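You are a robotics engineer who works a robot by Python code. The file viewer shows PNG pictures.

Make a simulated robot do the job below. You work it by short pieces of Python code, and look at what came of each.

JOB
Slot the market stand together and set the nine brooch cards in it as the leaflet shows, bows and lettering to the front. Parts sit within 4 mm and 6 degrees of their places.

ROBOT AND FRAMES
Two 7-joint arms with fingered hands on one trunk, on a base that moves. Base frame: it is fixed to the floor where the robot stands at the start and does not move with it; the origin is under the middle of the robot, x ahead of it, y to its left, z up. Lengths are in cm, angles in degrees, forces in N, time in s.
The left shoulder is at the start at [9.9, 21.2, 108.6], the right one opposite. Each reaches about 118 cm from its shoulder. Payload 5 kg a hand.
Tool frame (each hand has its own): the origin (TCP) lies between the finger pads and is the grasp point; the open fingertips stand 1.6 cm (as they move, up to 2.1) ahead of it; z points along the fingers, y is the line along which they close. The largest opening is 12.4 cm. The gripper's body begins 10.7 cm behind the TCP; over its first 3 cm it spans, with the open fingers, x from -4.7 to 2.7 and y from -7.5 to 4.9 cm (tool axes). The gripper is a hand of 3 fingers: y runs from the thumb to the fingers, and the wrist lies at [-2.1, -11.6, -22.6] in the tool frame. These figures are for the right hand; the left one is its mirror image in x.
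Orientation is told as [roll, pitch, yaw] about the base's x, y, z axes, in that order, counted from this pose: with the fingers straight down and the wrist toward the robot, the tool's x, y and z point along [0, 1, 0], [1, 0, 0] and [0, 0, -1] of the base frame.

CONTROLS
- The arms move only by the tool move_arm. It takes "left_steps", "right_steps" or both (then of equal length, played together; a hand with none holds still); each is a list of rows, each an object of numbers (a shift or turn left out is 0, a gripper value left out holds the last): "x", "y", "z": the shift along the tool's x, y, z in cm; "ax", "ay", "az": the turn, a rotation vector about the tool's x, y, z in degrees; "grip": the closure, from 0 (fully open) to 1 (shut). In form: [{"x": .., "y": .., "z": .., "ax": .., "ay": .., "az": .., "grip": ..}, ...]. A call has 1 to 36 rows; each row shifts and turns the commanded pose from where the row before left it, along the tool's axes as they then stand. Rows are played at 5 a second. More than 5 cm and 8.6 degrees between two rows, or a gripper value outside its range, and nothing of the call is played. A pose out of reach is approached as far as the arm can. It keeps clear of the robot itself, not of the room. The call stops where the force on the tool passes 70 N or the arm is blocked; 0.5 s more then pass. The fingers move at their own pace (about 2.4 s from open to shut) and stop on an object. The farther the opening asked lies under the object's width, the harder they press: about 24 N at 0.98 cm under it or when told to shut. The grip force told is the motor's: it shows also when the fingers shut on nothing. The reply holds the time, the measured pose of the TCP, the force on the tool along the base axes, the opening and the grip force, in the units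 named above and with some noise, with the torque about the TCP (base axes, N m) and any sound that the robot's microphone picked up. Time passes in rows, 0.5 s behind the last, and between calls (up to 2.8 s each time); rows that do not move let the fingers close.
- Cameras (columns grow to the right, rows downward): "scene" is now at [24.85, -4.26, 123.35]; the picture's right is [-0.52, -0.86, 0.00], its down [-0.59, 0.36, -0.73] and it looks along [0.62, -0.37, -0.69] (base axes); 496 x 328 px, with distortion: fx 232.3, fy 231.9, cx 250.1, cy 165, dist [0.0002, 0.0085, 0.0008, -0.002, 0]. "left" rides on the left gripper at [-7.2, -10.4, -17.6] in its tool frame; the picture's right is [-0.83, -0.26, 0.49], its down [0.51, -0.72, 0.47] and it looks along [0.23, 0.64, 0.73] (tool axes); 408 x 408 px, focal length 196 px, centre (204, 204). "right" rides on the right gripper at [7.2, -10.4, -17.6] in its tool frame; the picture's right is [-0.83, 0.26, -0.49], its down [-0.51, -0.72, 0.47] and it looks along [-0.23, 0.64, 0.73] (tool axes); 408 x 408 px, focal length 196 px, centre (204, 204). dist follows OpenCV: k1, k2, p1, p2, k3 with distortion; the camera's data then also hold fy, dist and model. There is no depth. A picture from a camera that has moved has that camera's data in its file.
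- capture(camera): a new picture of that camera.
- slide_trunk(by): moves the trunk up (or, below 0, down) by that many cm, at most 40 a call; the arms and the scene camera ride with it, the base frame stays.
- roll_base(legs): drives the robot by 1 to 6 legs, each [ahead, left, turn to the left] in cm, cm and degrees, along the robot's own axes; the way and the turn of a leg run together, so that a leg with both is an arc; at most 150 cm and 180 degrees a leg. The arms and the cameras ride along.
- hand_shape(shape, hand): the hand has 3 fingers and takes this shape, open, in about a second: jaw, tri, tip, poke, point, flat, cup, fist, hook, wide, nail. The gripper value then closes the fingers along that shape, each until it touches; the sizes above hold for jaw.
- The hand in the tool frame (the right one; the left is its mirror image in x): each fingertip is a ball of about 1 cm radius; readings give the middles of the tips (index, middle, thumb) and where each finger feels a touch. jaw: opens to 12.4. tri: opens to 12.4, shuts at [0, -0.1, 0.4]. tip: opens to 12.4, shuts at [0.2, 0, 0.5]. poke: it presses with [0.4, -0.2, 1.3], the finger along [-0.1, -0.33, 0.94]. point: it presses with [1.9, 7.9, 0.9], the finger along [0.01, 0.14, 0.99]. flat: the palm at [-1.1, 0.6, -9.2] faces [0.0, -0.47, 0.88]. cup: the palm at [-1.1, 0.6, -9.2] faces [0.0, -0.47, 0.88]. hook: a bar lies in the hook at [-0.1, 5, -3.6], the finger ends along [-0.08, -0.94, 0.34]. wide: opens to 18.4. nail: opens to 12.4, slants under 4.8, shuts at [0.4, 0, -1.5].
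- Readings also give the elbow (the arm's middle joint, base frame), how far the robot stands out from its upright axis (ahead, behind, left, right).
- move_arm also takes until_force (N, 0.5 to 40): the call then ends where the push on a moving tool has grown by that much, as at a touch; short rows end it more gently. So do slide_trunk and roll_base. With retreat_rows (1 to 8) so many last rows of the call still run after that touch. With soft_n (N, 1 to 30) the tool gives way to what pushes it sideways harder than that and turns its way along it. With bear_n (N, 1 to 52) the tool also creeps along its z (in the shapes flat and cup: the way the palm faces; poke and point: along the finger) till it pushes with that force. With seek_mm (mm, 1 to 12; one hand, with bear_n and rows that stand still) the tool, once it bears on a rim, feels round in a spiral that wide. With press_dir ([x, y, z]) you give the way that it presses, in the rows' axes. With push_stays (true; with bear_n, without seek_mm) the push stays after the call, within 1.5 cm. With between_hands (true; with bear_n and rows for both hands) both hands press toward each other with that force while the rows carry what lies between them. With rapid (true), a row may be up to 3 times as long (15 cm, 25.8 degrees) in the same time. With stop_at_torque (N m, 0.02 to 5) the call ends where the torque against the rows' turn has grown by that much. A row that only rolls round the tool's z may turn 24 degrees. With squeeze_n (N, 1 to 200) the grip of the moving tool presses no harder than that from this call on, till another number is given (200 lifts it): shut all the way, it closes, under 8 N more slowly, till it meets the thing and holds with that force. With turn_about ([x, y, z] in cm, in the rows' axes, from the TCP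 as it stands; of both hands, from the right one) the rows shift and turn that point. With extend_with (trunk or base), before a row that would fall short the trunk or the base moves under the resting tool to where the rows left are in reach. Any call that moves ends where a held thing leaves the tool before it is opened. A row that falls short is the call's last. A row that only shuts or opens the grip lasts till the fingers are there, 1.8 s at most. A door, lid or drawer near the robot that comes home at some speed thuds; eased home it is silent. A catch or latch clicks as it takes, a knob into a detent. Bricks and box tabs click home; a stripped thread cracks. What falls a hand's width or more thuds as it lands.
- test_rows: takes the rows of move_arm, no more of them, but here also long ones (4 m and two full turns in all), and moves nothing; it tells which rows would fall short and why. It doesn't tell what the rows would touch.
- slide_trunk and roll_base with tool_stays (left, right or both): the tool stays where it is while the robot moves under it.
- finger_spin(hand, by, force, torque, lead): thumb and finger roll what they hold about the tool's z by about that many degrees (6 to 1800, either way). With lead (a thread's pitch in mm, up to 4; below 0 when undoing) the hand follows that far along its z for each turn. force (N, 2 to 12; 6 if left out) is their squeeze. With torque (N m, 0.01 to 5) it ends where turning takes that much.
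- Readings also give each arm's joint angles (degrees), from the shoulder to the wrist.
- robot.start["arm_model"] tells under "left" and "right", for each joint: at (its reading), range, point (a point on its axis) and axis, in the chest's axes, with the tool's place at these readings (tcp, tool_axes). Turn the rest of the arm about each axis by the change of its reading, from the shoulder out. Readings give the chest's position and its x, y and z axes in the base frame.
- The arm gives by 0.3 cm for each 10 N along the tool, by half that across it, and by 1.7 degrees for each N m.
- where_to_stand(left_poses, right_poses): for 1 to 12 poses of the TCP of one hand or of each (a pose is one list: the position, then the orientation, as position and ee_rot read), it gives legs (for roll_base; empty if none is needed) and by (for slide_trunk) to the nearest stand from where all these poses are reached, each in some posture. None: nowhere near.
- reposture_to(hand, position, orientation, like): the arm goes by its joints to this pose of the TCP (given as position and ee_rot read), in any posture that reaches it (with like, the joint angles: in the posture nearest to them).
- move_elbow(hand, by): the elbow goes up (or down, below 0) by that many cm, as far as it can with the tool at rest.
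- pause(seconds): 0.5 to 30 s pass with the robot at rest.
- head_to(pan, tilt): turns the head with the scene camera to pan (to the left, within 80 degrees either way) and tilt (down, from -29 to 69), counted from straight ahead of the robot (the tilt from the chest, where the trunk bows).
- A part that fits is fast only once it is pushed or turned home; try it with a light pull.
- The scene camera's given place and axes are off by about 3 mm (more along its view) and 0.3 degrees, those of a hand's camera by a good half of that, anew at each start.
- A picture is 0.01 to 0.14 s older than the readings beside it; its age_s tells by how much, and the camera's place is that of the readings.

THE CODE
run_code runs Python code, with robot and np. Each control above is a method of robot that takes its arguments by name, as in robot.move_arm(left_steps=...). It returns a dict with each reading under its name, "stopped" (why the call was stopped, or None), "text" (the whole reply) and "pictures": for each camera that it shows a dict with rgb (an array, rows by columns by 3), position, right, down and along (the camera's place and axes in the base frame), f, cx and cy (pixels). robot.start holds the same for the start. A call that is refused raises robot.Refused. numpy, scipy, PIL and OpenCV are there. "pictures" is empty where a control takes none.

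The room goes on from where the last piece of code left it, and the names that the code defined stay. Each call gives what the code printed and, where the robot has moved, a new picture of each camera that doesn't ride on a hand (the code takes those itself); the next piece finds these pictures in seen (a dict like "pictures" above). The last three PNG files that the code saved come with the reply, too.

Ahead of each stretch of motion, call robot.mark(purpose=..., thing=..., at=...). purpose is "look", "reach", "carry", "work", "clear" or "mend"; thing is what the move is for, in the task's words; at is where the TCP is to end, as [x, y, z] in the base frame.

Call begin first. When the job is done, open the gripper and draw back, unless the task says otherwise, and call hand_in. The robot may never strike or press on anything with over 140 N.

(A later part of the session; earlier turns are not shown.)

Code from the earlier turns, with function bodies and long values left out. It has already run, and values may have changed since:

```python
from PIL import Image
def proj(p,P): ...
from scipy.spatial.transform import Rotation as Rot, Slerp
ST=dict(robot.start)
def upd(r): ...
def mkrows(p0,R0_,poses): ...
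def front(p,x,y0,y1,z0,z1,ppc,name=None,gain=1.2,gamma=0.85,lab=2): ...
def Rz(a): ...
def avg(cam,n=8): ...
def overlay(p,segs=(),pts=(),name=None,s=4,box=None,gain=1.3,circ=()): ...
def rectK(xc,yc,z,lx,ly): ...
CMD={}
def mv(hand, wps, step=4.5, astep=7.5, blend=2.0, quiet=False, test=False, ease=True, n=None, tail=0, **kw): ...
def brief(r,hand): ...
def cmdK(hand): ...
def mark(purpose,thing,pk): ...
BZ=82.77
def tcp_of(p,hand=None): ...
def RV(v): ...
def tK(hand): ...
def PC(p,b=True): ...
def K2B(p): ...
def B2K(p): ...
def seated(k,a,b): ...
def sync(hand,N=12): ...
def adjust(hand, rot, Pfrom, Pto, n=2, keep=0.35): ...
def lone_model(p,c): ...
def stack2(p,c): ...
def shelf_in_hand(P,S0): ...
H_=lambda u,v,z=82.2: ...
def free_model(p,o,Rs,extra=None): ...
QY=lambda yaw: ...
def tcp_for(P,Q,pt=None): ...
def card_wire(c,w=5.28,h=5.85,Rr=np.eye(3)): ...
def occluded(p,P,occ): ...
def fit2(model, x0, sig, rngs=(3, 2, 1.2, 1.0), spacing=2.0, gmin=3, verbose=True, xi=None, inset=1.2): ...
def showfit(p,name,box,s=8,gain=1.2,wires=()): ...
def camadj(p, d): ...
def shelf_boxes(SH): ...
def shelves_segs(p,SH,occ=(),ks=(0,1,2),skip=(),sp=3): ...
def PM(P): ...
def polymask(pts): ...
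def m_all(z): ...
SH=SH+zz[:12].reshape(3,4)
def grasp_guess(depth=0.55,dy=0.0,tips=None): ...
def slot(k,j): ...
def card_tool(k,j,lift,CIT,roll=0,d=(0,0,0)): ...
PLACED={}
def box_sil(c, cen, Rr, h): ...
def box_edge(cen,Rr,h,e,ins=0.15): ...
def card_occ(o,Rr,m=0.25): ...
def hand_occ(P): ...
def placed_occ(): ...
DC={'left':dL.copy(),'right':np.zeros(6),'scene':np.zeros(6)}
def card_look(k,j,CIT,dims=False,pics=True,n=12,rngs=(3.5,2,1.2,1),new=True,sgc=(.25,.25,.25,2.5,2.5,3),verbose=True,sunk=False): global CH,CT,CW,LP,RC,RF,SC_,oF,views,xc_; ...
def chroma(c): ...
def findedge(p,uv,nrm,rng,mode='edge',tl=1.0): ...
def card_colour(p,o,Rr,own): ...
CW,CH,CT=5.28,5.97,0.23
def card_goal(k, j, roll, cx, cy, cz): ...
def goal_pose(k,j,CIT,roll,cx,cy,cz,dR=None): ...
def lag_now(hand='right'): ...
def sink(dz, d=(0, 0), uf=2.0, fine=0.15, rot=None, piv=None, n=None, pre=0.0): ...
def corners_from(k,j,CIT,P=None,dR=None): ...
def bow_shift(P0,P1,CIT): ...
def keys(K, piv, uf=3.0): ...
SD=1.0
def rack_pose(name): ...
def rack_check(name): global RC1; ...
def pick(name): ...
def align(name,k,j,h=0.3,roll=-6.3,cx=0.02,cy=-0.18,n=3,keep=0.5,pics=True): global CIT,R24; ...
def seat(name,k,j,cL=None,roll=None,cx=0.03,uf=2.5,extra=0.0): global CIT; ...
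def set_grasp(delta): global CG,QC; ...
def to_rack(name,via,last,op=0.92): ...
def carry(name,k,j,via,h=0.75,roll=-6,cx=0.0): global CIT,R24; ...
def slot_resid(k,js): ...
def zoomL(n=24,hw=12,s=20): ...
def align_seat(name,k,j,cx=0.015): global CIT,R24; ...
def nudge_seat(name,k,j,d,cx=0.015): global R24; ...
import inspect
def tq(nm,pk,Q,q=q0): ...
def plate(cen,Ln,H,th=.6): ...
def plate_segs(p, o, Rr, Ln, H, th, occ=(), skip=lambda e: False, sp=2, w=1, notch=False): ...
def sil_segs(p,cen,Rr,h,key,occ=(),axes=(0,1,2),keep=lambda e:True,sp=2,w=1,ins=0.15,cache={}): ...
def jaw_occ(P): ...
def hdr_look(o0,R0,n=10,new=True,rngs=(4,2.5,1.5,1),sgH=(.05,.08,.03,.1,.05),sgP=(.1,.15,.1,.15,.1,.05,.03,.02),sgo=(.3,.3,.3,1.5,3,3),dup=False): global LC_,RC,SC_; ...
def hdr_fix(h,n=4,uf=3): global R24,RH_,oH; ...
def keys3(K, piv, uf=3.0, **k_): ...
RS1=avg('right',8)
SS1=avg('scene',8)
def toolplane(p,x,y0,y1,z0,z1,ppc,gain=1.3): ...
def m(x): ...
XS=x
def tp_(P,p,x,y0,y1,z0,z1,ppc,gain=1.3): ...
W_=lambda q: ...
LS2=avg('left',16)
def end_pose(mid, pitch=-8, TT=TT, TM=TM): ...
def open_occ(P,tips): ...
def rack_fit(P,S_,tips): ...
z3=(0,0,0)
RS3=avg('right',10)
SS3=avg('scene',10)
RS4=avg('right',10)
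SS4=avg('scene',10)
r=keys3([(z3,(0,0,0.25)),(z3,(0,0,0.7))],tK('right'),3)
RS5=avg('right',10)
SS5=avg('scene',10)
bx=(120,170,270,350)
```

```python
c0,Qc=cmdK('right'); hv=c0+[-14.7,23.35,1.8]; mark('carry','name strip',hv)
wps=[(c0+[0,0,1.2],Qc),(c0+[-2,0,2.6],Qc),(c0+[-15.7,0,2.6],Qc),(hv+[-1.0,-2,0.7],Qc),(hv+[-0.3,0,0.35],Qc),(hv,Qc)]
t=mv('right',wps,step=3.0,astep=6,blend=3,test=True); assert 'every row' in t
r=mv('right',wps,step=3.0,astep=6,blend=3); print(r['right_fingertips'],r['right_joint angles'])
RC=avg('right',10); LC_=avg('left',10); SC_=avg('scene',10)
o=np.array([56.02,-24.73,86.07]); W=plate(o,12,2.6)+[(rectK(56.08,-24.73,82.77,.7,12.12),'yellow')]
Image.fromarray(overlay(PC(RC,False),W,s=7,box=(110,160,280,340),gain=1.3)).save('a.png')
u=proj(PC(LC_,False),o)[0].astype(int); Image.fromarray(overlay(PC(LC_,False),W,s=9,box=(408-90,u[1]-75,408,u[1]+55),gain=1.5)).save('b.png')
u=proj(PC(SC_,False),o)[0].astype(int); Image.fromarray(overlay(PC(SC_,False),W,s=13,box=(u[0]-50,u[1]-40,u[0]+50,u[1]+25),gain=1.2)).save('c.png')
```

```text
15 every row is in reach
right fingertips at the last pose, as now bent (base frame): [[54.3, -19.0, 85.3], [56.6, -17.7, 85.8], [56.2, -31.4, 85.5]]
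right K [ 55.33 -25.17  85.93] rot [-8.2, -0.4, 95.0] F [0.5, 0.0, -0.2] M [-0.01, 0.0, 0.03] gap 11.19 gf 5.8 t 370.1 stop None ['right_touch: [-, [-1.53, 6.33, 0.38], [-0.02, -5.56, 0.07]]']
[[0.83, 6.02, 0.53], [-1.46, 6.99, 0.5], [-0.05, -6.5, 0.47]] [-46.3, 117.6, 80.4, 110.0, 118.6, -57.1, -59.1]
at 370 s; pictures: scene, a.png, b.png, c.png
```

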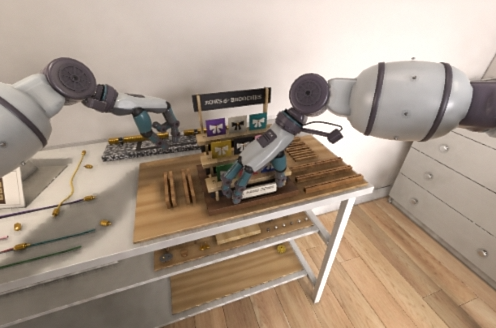

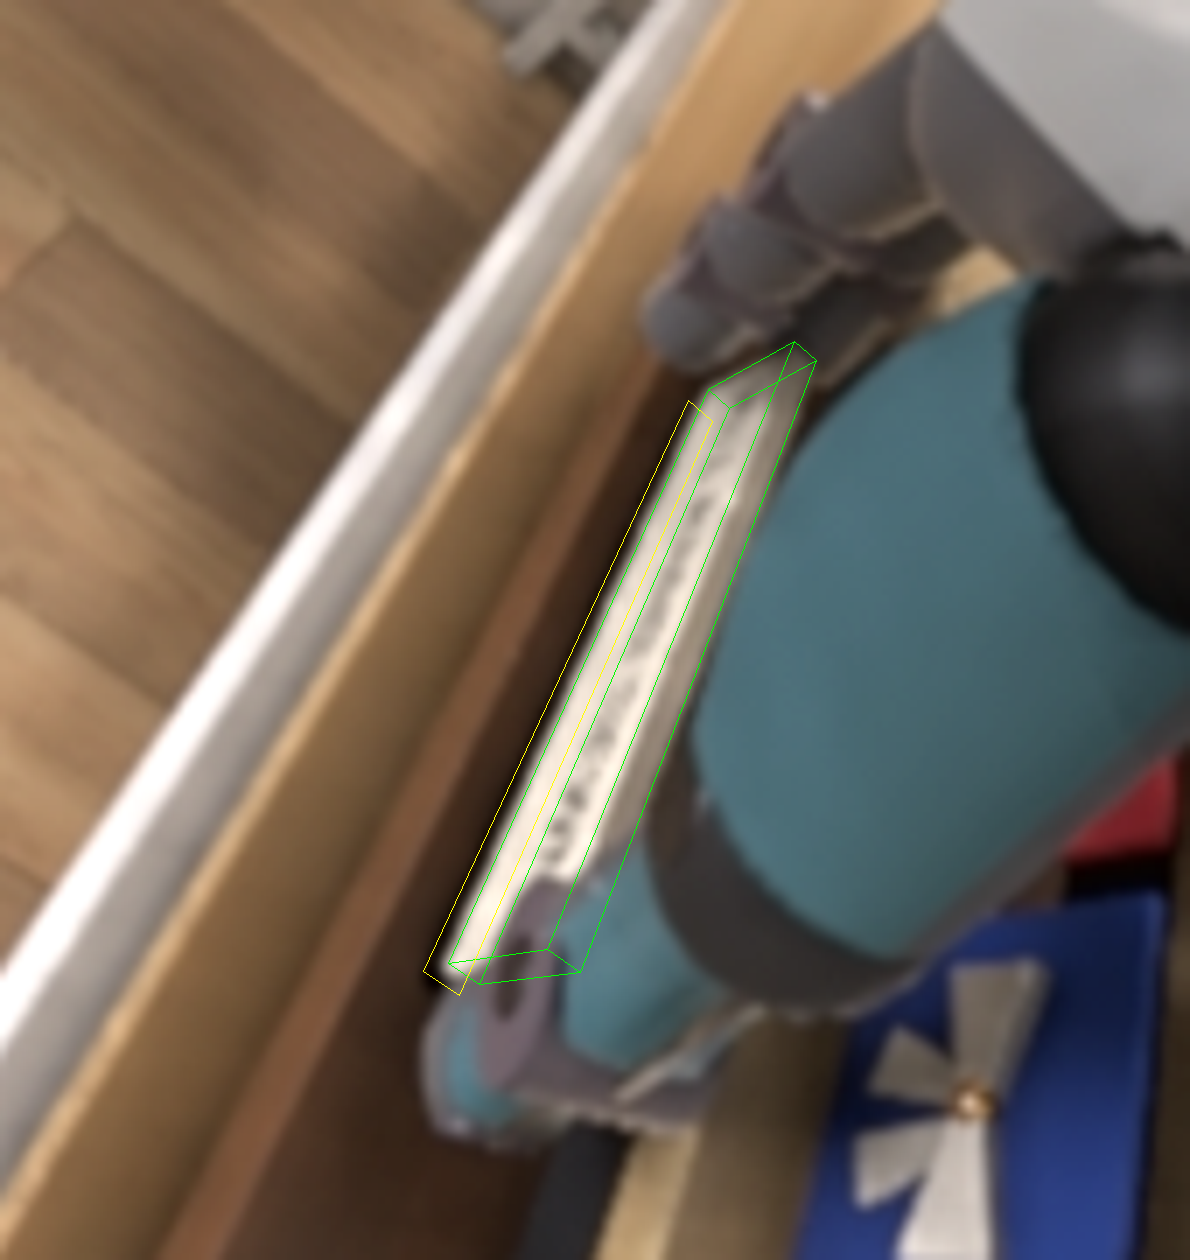

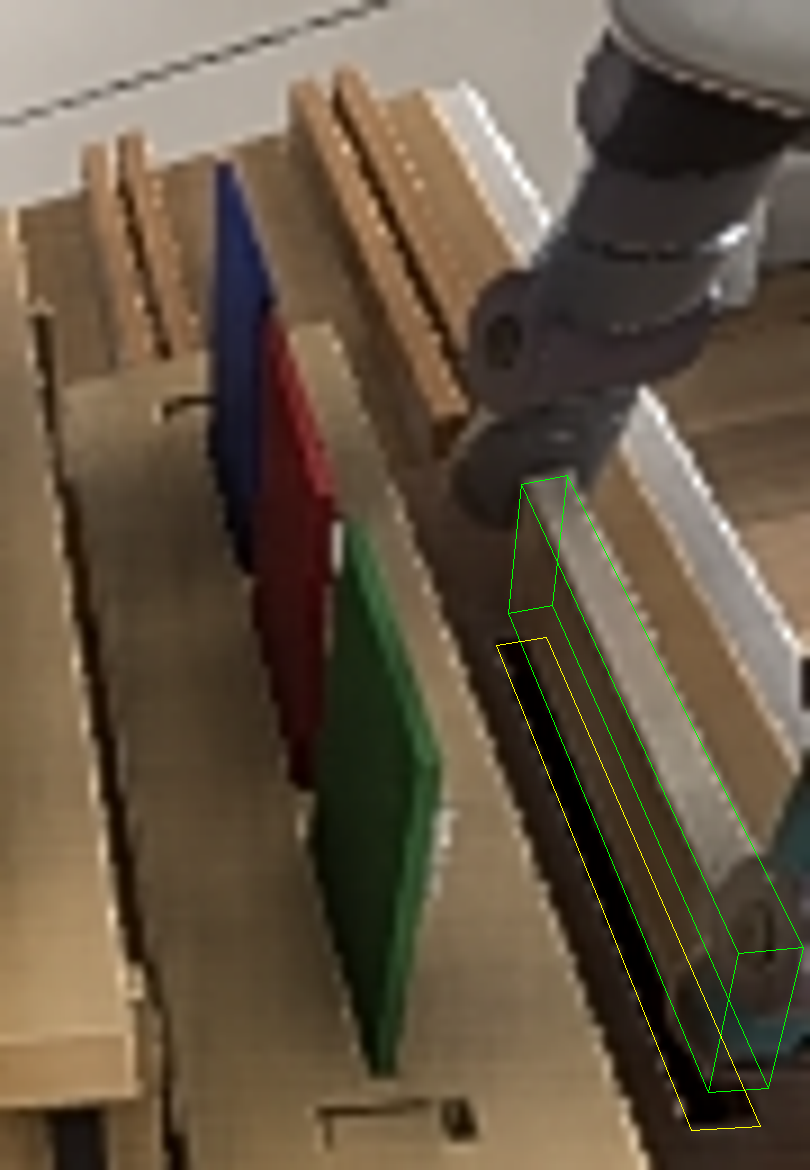

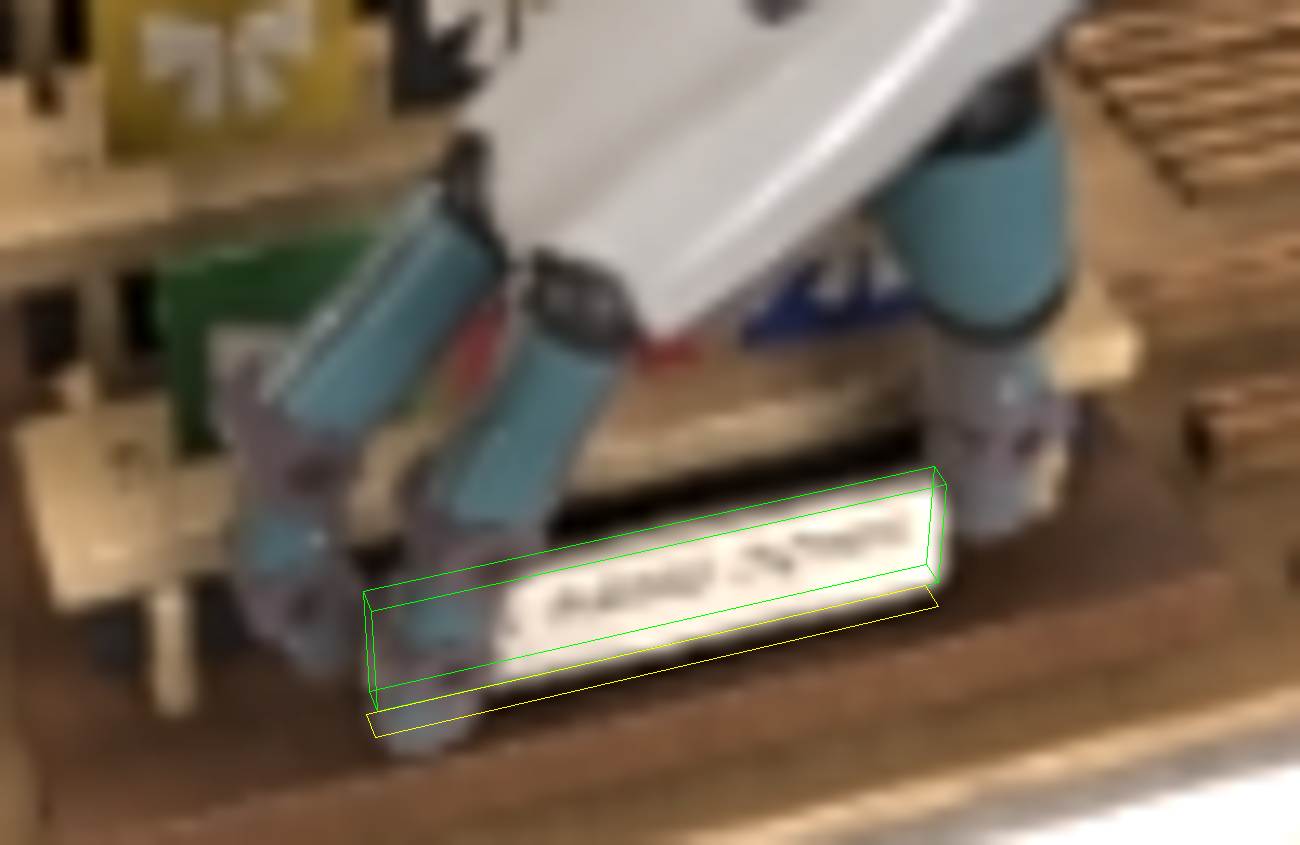

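```python
def slot_segs(p,s,occ=(),w=1):
    xc,yc,yaw,Ln,wd,xf=s; Rr=Rz(yaw); W=lambda a,b,z=0:np.array([xc,yc,BZ+z])+Rr@[a,b,0]; S=[]
    for q in (1,-1):
        S.append(dict(p=p,A=W(q*wd/2,Ln/2-.1),B=W(q*wd/2,-Ln/2+.1),occ=occ,rmax=1.3,w=w,sp=2))
        S.append(dict(p=p,A=W(wd/2-.1,q*Ln/2),B=W(-wd/2+.1,q*Ln/2),occ=occ,rmax=1.3,w=1.5*w,sp=1))
    if p['hand']!='scene': S.append(dict(p=p,A=W(xf-xc,11),B=W(xf-xc,-11),occ=occ,rmax=1.5,w=.6,sp=3))
    return S
PV=[PM(LS2),PC(RS1,False),PC(SS1,False)]; po=placed_occ(); sbx=shelf_boxes(SH)
def m(x):
    S=[]
    for i,p0 in enumerate(PV):
        p=camadj(p0,x[6+6*i:12+6*i]); S+=slot_segs(p,x[:6],sbx,w=1 if i<2 else .5)+shelves_segs(p,SH,po,ks=(0,1) if i==1 else (0,1,2),skip=list(PLACED.values()))
    return S
x=fit2(m,np.r_[56.08,-24.73,0,12.12,.7,54.85,DC['left_last'],XS[12:24]],np.r_[.1,.1,.3,.08,.05,.1,[.1,.1,.1,.15,.15,.15]*3],rngs=(2,1.2,1)); print(fit2.sd[:6].round(2)); SL=x[:6].copy(); DL0=x[6:12].copy(); DS0=x[18:24].copy()
def strip_look(o0,R0,new=True,rngs=(3,2,1.2,1),n=10,sunk=False):
    global RC,LC_,SC_
    if new: RC=avg('right',n); LC_=avg('left',n); SC_=avg('scene',n)
    P={'right':PC(RC,False),'left':PM(LC_),'scene':PC(SC_,False)}; sil_segs.E={}; ho=open_occ(RC,ST['right_fingertips']); t,Q=tcp_of(RC)
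    palm=[('sph',B2K(t+Q@np.array(q)),rr) for q,rr in (((0,4,-6.5),1.6),((-2,5,-6.5),1.6),((-1,3,-9.5),3.3),((-1,0,-11),3.6),((-1,-3,-13.5),3.8),((-1.5,-6,-16),3.8))]
    bb=[('box',np.array([60,-24.7,BZ-1]),np.eye(3),np.array([6,13,1.]))]
    def m(x):
        o=o0+x[:3]; Rr=RV(x[3:6])@R0; Ln,H,th=x[6:9]; h=np.array([th/2,Ln/2,H/2]); cen=o+Rr@[0,0,-H/2]; S=[]; sb=[('box',cen,Rr,h)]
        for i,(nm,p0) in enumerate(P.items()):
            p=camadj(p0,x[9+6*i:15+6*i]); oc=ho+(palm if nm!='right' else [])
            S+=shelves_segs(p,SH,po+oc+(palm if nm=='right' else []),ks=(0,1) if nm=='right' else (0,1,2),skip=list(PLACED.values()))
            S+=sil_segs(p,cen,Rr,h,nm,occ=oc+sbx+(bb if sunk else []),ins=.1,sp=1.5)
            if nm=='left':
                A,B=box_edge(cen,Rr,h,(1,0,1,2,1),.2); S.append(dict(p=p,A=A,B=B,occ=oc,sp=1.5))
            if not sunk: S+=slot_segs(p,SL,oc+sbx+[('box',cen,Rr,h+.12)],w=.8)
        return S
    x=fit2(m,np.r_[np.zeros(6),12,2.6,.61,strip_look.dr,DL0,DS0],np.r_[.3,.3,.3,1.5,3,1.5,.02,.04,.02,[.15]*3,[.2]*3,[.08]*3,[.1]*3,[.1]*3,[.15]*3],rngs=rngs,verbose=False)
    o=o0+x[:3]; Rr=RV(x[3:6])@R0; s0=np.array([SL[0],SL[1],BZ]); Rs=Rz(SL[2])
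    E=[Rs.T@(o+Rr@[0,s*6,-x[7]]-s0)-[0,s*6,0] for s in (1,-1)]; strip_look.E=E; strip_look.x=x; strip_look.dr=x[9:15]
    print('n',len(fit2.e),'mad',np.median(np.abs(fit2.e)).round(2),'o',o.round(2),'rot',Rot.from_matrix(Rs.T@Rr).as_rotvec(degrees=True).round(2),'dims',x[6:9].round(2),'sd',fit2.sd[:6].round(2),'\ncams',x[9:].round(2),'\ncorners L',E[0].round(2),'R',E[1].round(2))
    u=proj(P['left'],o)[0].astype(int); v=proj(P['scene'],o)[0].astype(int)
    A=showfit(P['right'],None,(130,185,260,325),s=6,gain=1.4); B=showfit(P['left'],None,(408-70,u[1]-45,408,u[1]+60),s=8,gain=1.8)
    Image.fromarray(np.hstack([A,B])).save('a.png'); showfit(P['scene'],'b.png',(v[0]-40,v[1]-20,v[0]+40,v[1]+22),s=14,gain=1.1); return o,Rr
strip_look.dr=np.array([-0.05,0.08,0.03,0,0,0])
oS,RS_=strip_look(np.array([56.02,-24.73,86.07]),np.eye(3),new=False)
```

```text
n 555 mad 0.12 x [ 56.07 -24.73  -0.08  12.06   0.7   54.85  -0.    -0.    -0.16  -0.02   0.3   -0.11  -0.05   0.15  -0.06   0.01   0.08  -0.19   0.16  -0.08  -0.04  -0.18
   0.14  -0.16]
[0.01 0.03 0.1  0.04 0.01 0.02]
n 625 mad 0.13 o [ 55.99 -24.7   86.09] rot [ 0.    0.39 -0.44] dims [12.    2.62  0.61] sd [0.01 0.05 0.02 0.21 0.21 0.09] 
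cams [ 0.04  0.17 -0.06  0.1  -0.16 -0.25  0.   -0.   -0.17 -0.01  0.34 -0.12  0.1  -0.1  -0.03 -0.15  0.14 -0.18] 
corners L [-0.05  0.03  0.69] R [-0.14  0.03  0.69]
at 370 s; pictures: a.png, b.png
```

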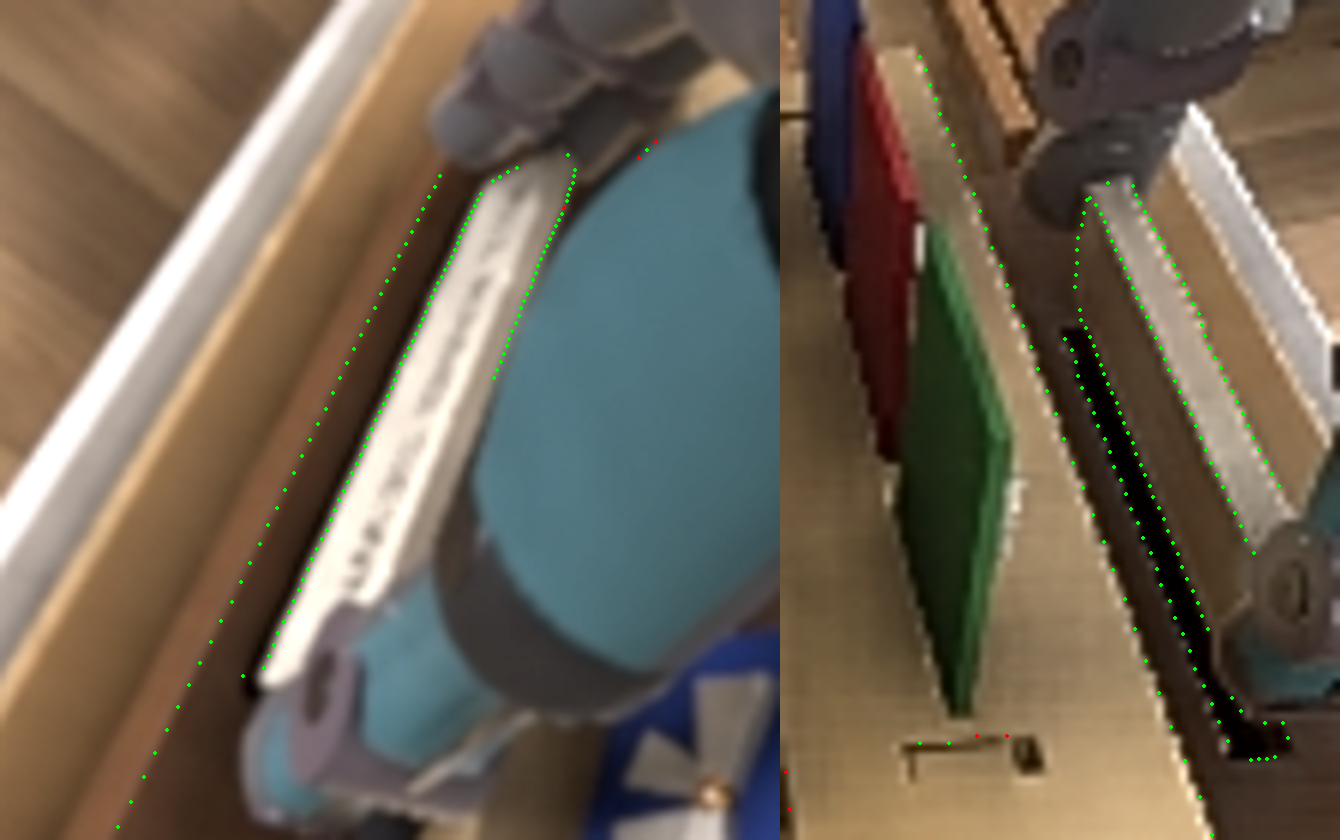

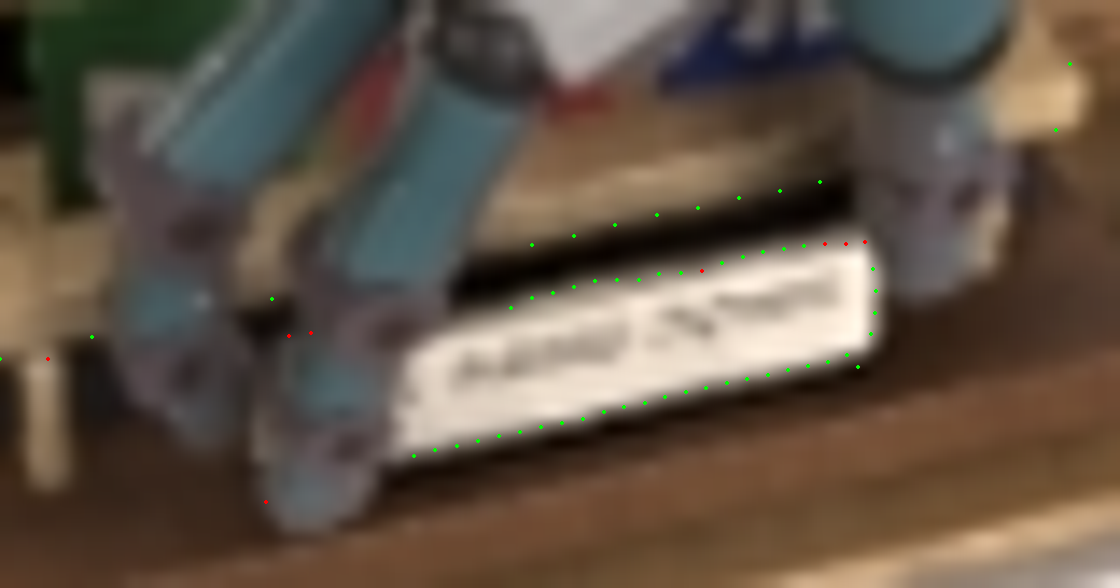

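```python
mark('carry','name strip',tK('right')+[0.1,-0.03,-1.5])
w=np.array([0,-0.3,0.44]); piv=oS-[0,0,2.6]
r=keys3([(w*.6,(0.06,-0.02,-0.2)),(w,(0.095,-0.03,-0.4)),(w,(0.095,-0.03,-0.52))],piv,2.0)
oS,RS_=strip_look(np.array([56.07,-24.73,oS[2]-0.52]),np.eye(3))
```

```text
moved [ 0.25 -0.08 -0.29] F [-0.7, 0.1, -0.3] stop None of 3 [] [None, [-1.53, 6.29, 0.33], [0.02, -5.58, -0.02]] 370.9
n 648 mad 0.18 o [ 56.06 -24.75  85.58] rot [-0.46  0.96  0.09] dims [12.    2.61  0.62] sd [0.01 0.05 0.02 0.21 0.22 0.09] 
cams [-0.16  0.24 -0.25 -0.14 -0.22 -0.03 -0.01  0.   -0.15  0.    0.33 -0.12  0.03 -0.11 -0.06 -0.16  0.15 -0.16] 
corners L [-0.06 -0.04  0.15] R [-0.04 -0.04  0.25]
at 371 s; pictures: scene, a.png, b.png
```

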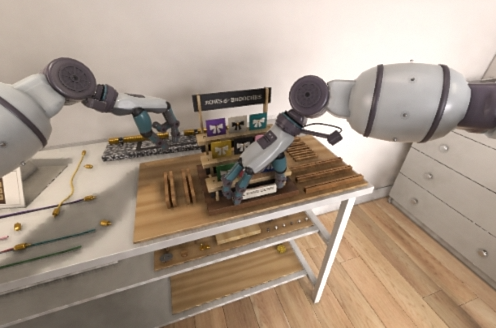

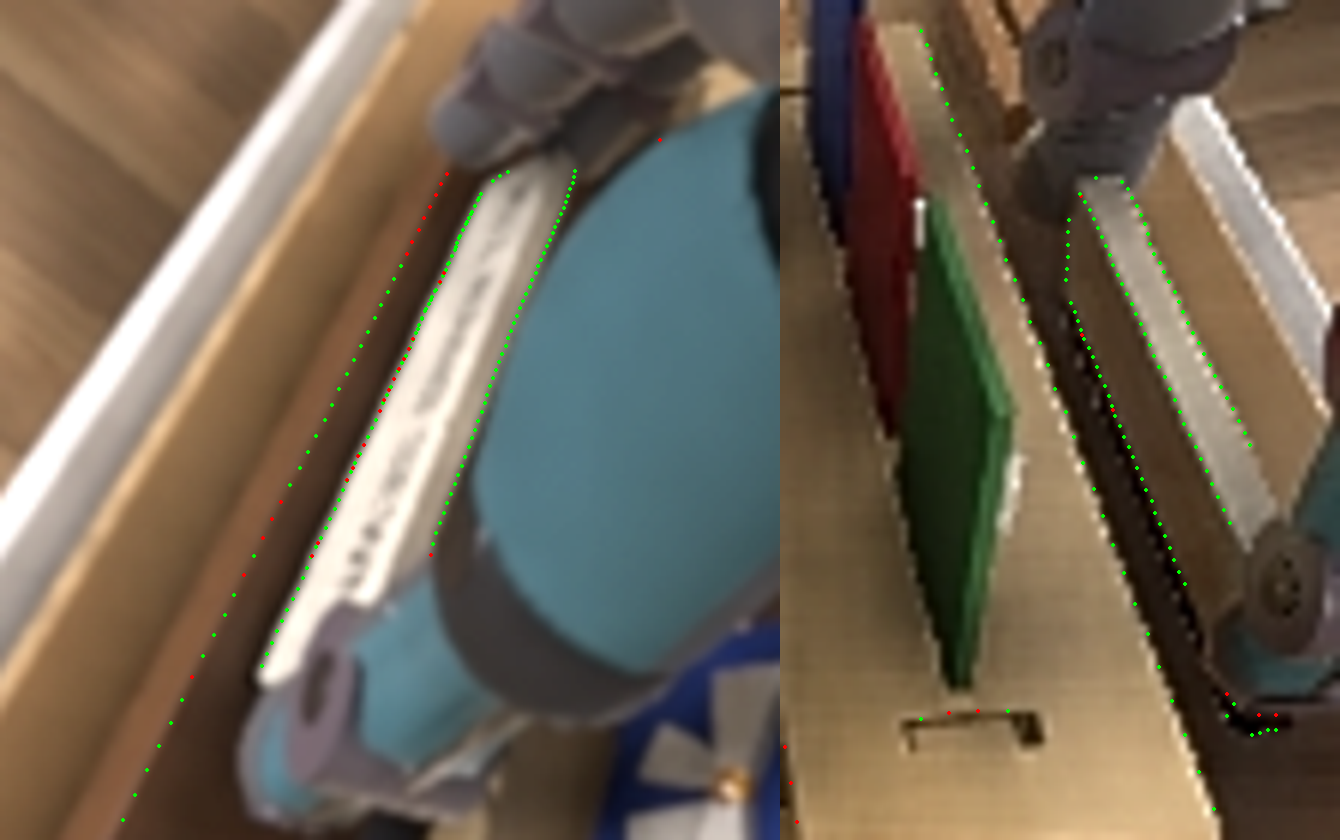

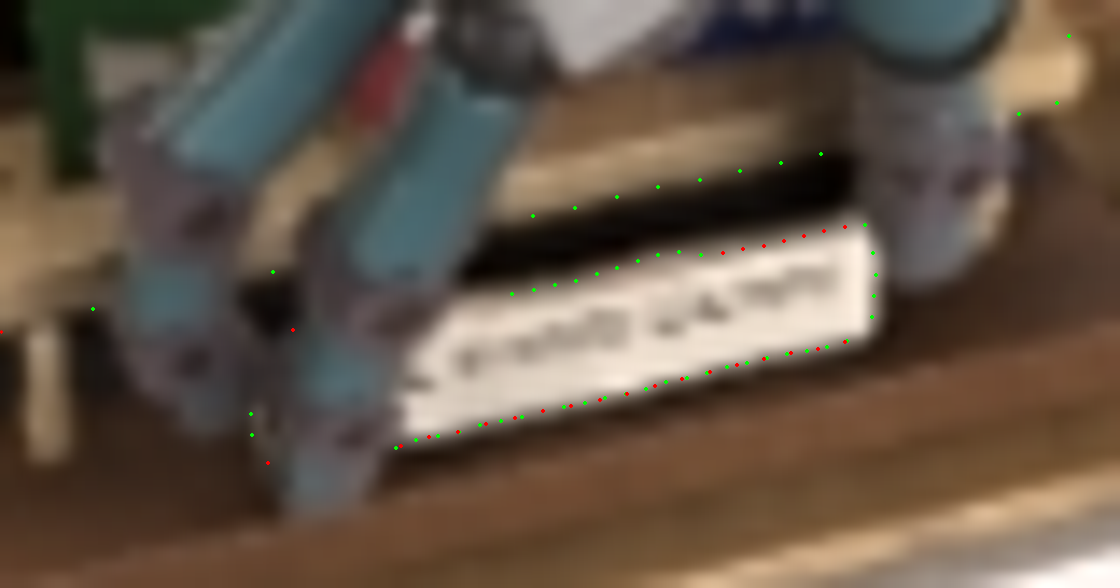

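```python
src=inspect.getsource(strip_look).replace("if not sunk: S+=slot_segs(p,SL,oc+sbx+[('box',cen,Rr,h+.12)],w=.8)","S+=slot_segs(p,SL,oc+sbx+[('box',cen,Rr,h+.12)],w=.8)[(0 if nm=='left' and not sunk else 4):]")
exec(src); strip_look.dr=np.array([-0.05,0.17,-0.12,0,-0.1,-0.15])
oS,RS_=strip_look(oS,np.eye(3),new=False,rngs=(2,1.2,1,1))
```

```text
n 596 mad 0.13 o [ 56.09 -24.74  85.66] rot [-0.04  0.93 -0.08] dims [12.    2.6   0.61] sd [0.01 0.04 0.03 0.21 0.22 0.09] 
cams [-0.1   0.2  -0.21  0.05 -0.2  -0.31 -0.01  0.   -0.15 -0.01  0.33 -0.12  0.11 -0.11 -0.03 -0.16  0.15 -0.17] 
corners L [-0.01 -0.01  0.28] R [-0.02 -0.01  0.29]
at 371 s; pictures: a.png, b.png
```

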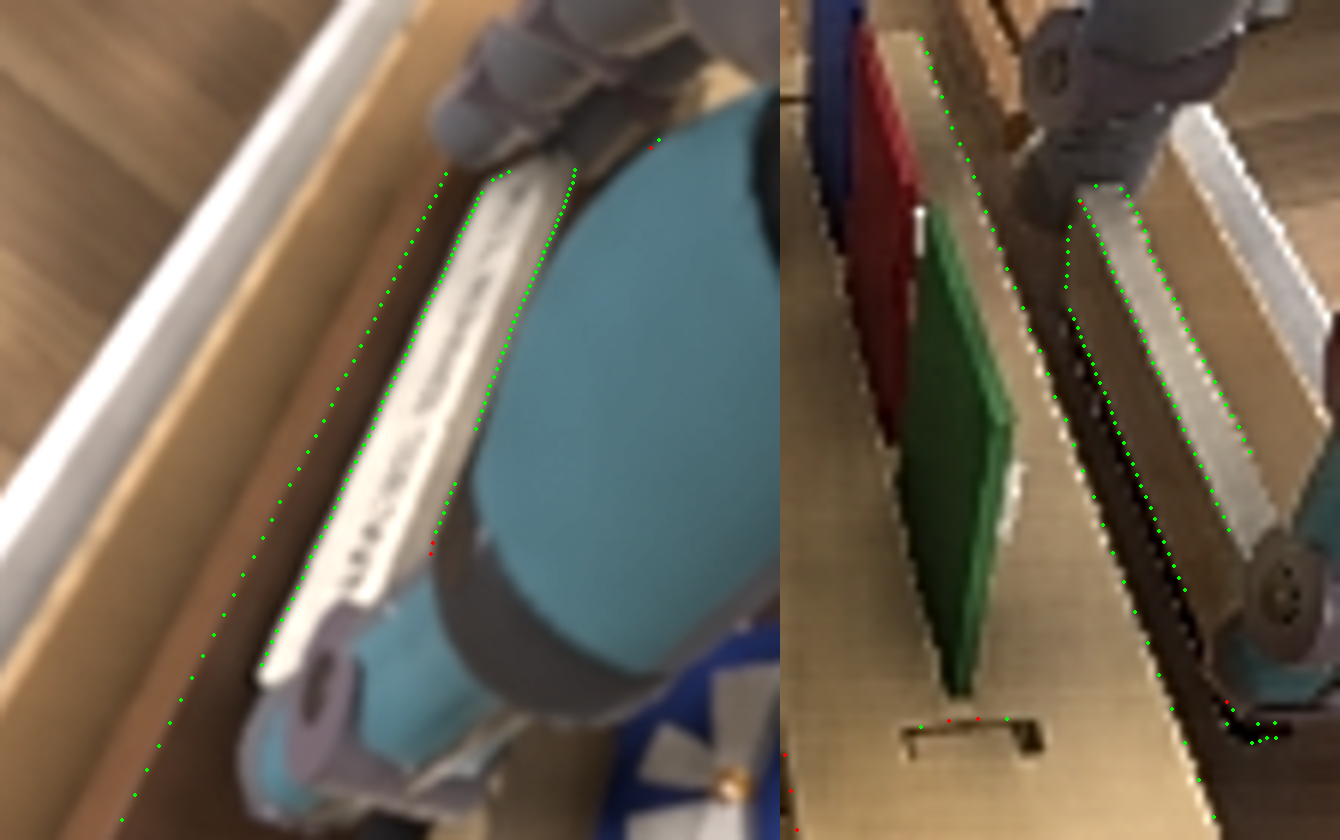

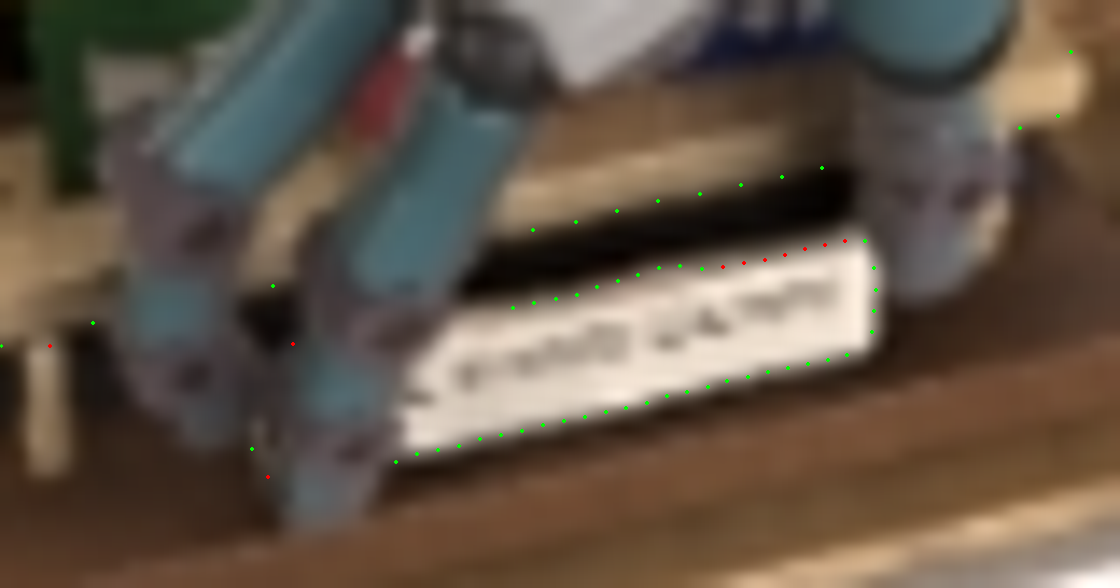

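```python
mark('carry','name strip',tK('right')+[0,0,-1.12])
r=keys3([(z3,(0,0,-z)) for z in (.14,.27,.38,.5,.66,.84,1.0,1.14)],tK('right'),2.0); print(r['right_fingertips'])
dz=(tcp_of(avg('right',2))[0]-tcp_of(RC)[0])[2]; print(dz)
oS,RS_=strip_look(oS+[0,0,dz],np.eye(3),rngs=(2.5,1.5,1,1),sunk=True)
```

```text
moved [-0.    0.05 -1.3 ] F [0.2, -0.5, 1.8] stop None of 8 [] [None, [-1.54, 6.37, 0.37], [0.0, -5.56, -0.01]] 373.1
[[0.83, 6.02, 0.53], [-1.67, 6.99, 0.44], [-0.05, -6.5, 0.47]]
-1.3048071760821927
n 469 mad 0.13 o [ 56.14 -24.74  84.51] rot [ 0.7   0.91 -0.34] dims [12.    2.6   0.62] sd [0.01 0.07 0.03 0.33 1.41 0.14] 
cams [-0.03  0.13 -0.06  0.04 -0.2  -0.34  0.   -0.01 -0.16 -0.    0.29 -0.14  0.1  -0.1  -0.04 -0.18  0.12 -0.15] 
corners L [ 0.07  0.02 -0.78] R [ 0.    0.02 -0.93]
at 373 s; pictures: scene, a.png, b.png
```

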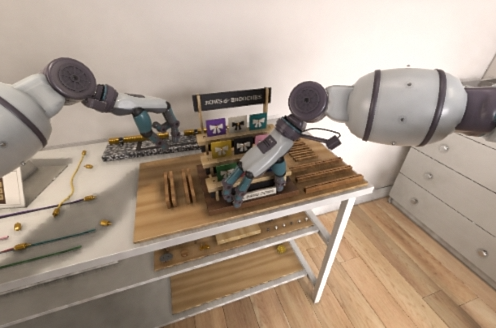

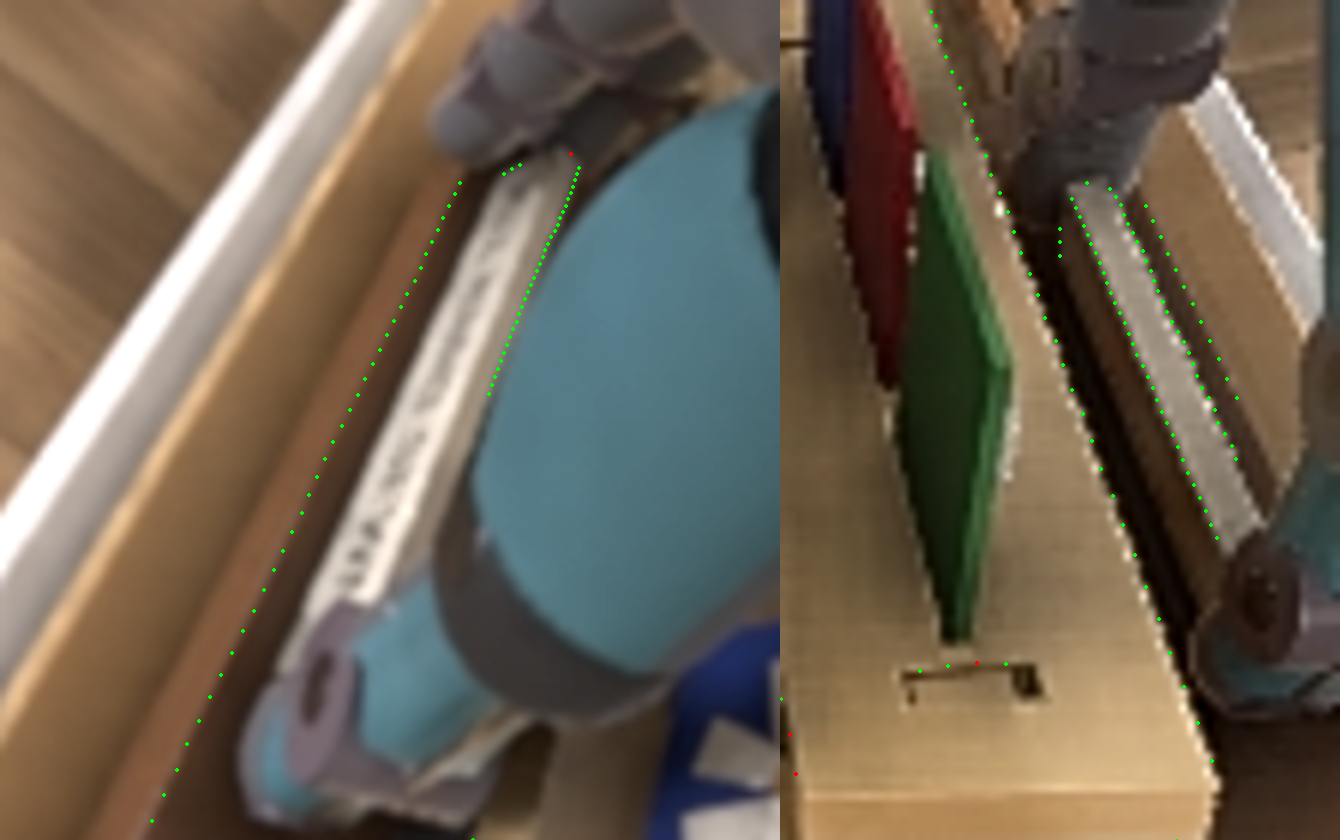

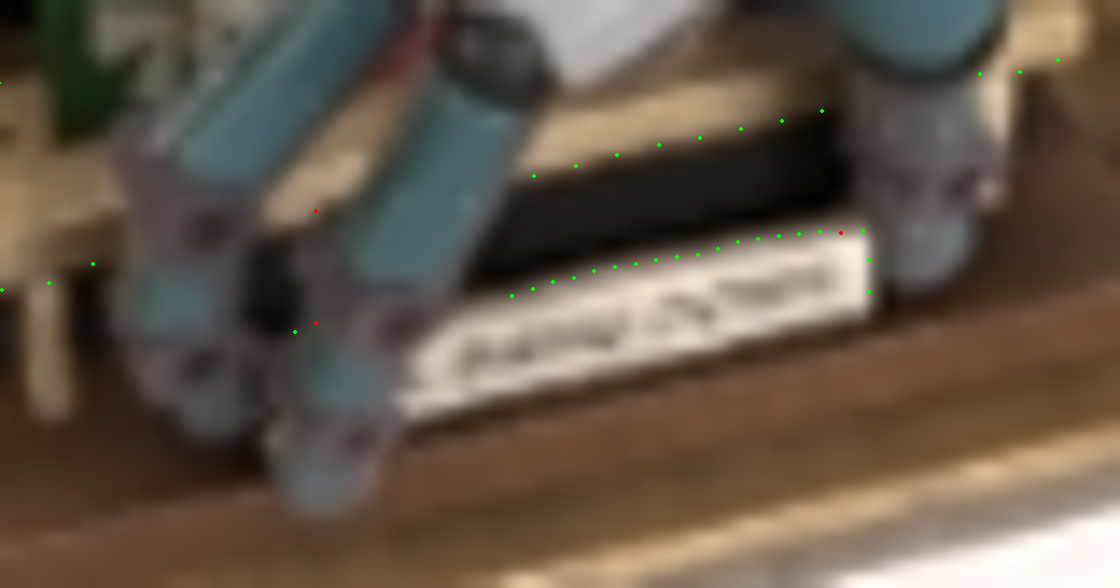

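```python
def cards_check(PS,DS):
    out={}
    ps_=[camadj(p,d) for p,d in zip(PS,DS)]
    for nm,(k,j) in PLACED.items():
        s0=slot(k,j); Rs=Rz(SH[k][3]); sil_segs.E={}
        oth=sum([card_occ(slot(*kj)+[0,0,CH-SD],np.eye(3),0.2) for n2,kj in PLACED.items() if n2!=nm],[])+shelf_boxes(SH)
        def m(x):
            Rr=Rs@RV([x[3],x[4],x[5]]); b=s0+[x[0],x[1],-x[2]]; cen=b+Rr@[0,0,CH/2]; S=[]
            for i,p in enumerate(ps_): S+=sil_segs(p,cen,Rr,np.array([.115,CW/2,CH/2]),i,occ=oth,keep=lambda e:not(e[0]!=2 and e[3]==2 and e[4]==-1),ins=.2,sp=1.5)
            return S
        x=fit2(m,[0,0,.95,0,0,0],[.04,.06,.4,2,4,.7],rngs=(3,2,1.2,1),verbose=False); out[nm]=x
        print(f'{nm:7s}',(k,j),'n',len(fit2.e),'mad',np.median(np.abs(fit2.e)).round(2),'dx,dy,depth',x[:3].round(2),'roll,lean,yaw',x[3:].round(1))
    return out
o_=cards_check(PV,[DL0,np.array([-0.05,0.15,-0.06,0.01,0.08,-0.19]),DS0]); print(SD,CH)
Image.fromarray(np.hstack([front(camadj(PV[2],DS0),x_,-37,-12.5,z0,z0+8,24,gain=1.05) for x_,z0 in ((70.3,93.5),(65.3,89.5),(60.3,85.5))])).save('a.png')
```

```text
teal    (2, 2) n 117 mad 0.18 dx,dy,depth [-0.03  0.11  0.98] roll,lean,yaw [-0.5 -4.5  1.4]
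cream   (2, 1) n 75 mad 0.13 dx,dy,depth [-0.01 -0.    0.95] roll,lean,yaw [-1.  -4.6  0.2]
purple  (2, 0) n 104 mad 0.16 dx,dy,depth [-0.    0.05  1.03] roll,lean,yaw [-0.7 -3.9  0.7]
pink    (1, 2) n 106 mad 0.23 dx,dy,depth [-0.05  0.06  0.89] roll,lean,yaw [-0.9 -4.  -0.3]
black   (1, 1) n 58 mad 0.22 dx,dy,depth [0.05 0.01 1.21] roll,lean,yaw [-0.2  0.4  0.3]
yellow  (1, 0) n 100 mad 0.17 dx,dy,depth [0.14 0.04 1.08] roll,lean,yaw [-0.5 -4.1  2.2]
blue    (0, 2) n 91 mad 0.17 dx,dy,depth [-0.    0.06  0.95] roll,lean,yaw [-1.3 -1.4  0.1]
red     (0, 1) n 73 mad 0.15 dx,dy,depth [0.   0.04 1.  ] roll,lean,yaw [-1.2 -1.2 -0.3]
green   (0, 0) n 107 mad 0.12 dx,dy,depth [0.   0.06 0.98] roll,lean,yaw [-0.5 -2.4 -0.3]
1.0 5.97
at 373 s; pictures: a.png
```

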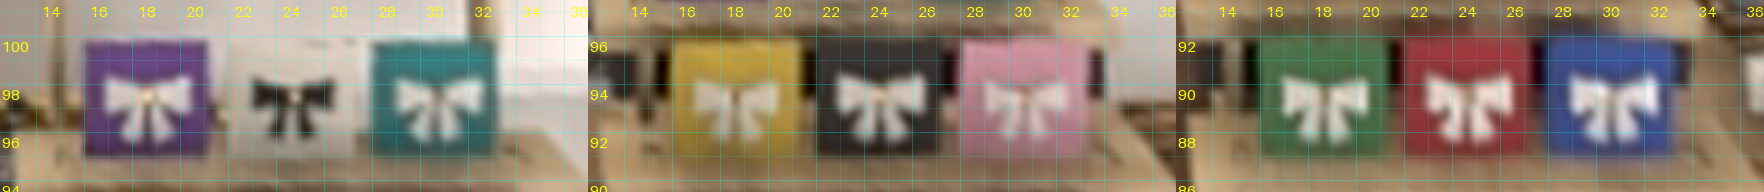

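```python
mark('clear','name strip',tK('right')+[0,0.2,2.6])
c0,Qc=cmdK('right'); p0,Q0=CMD['right']
rows=mkrows(p0,Q0,[(K2B(c0+[0,0.05,0.03]),Qc),(K2B(c0+[0,0.12,0.06]),Qc),(K2B(c0+[0,0.2,0.1]),Qc)]); rows[0]['grip']=0.0
r=upd(robot.move_arm(right_steps=rows)); print(r['right_fingertips'],r.get('right_touch'),r['right_wrist_force'],r['right_finger_gap']); assert not r.get('right_touch'); sync('right'); c0,Qc=cmdK('right')
END=np.array([43,-44,97.]); mark('clear','name strip',END)
wps=[(c0+[-0.1,0,2.4],Qc),(c0+[-5,-1,6],Qc),(END,Qc)]
t=mv('right',wps,step=3.6,astep=7,blend=2.5,test=True); assert 'every row' in t
r=mv('right',wps,step=3.6,astep=7,blend=2.5)
RF1=avg('right',10); LF1=avg('left',12); SF1=avg('scene',16)
Image.fromarray(overlay(PC(SF1,False),s=9,box=(175,75,325,225),gain=1.05)).save('a.png')
Image.fromarray(overlay(PC(RF1,False),s=3.3,gain=1.2)).save('b.png')
Image.fromarray(overlay(PC(LF1,False),s=5,box=(158,20,408,290),gain=1.3)).save('c.png')
```

```text
[[0.94, 6.76, 0.57], [-1.62, 7.21, 0.36], [0.05, -7.3, 0.26]] None [0.6, -0.5, -0.4] 12.25
10 every row is in reach
right fingertips at the last pose, as now bent (base frame): [[41.3, -36.9, 96.4], [43.7, -36.2, 96.9], [43.4, -50.8, 96.8]]
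right K [ 43.08 -43.99  97.09] rot [-8.3, -0.4, 95.5] F [0.4, -1.3, 0.0] M [-0.02, 0.02, 0.0] gap 12.25 gf 0.0 t 377.5 stop None []
at 378 s; pictures: scene, a.png, b.png, c.png
```

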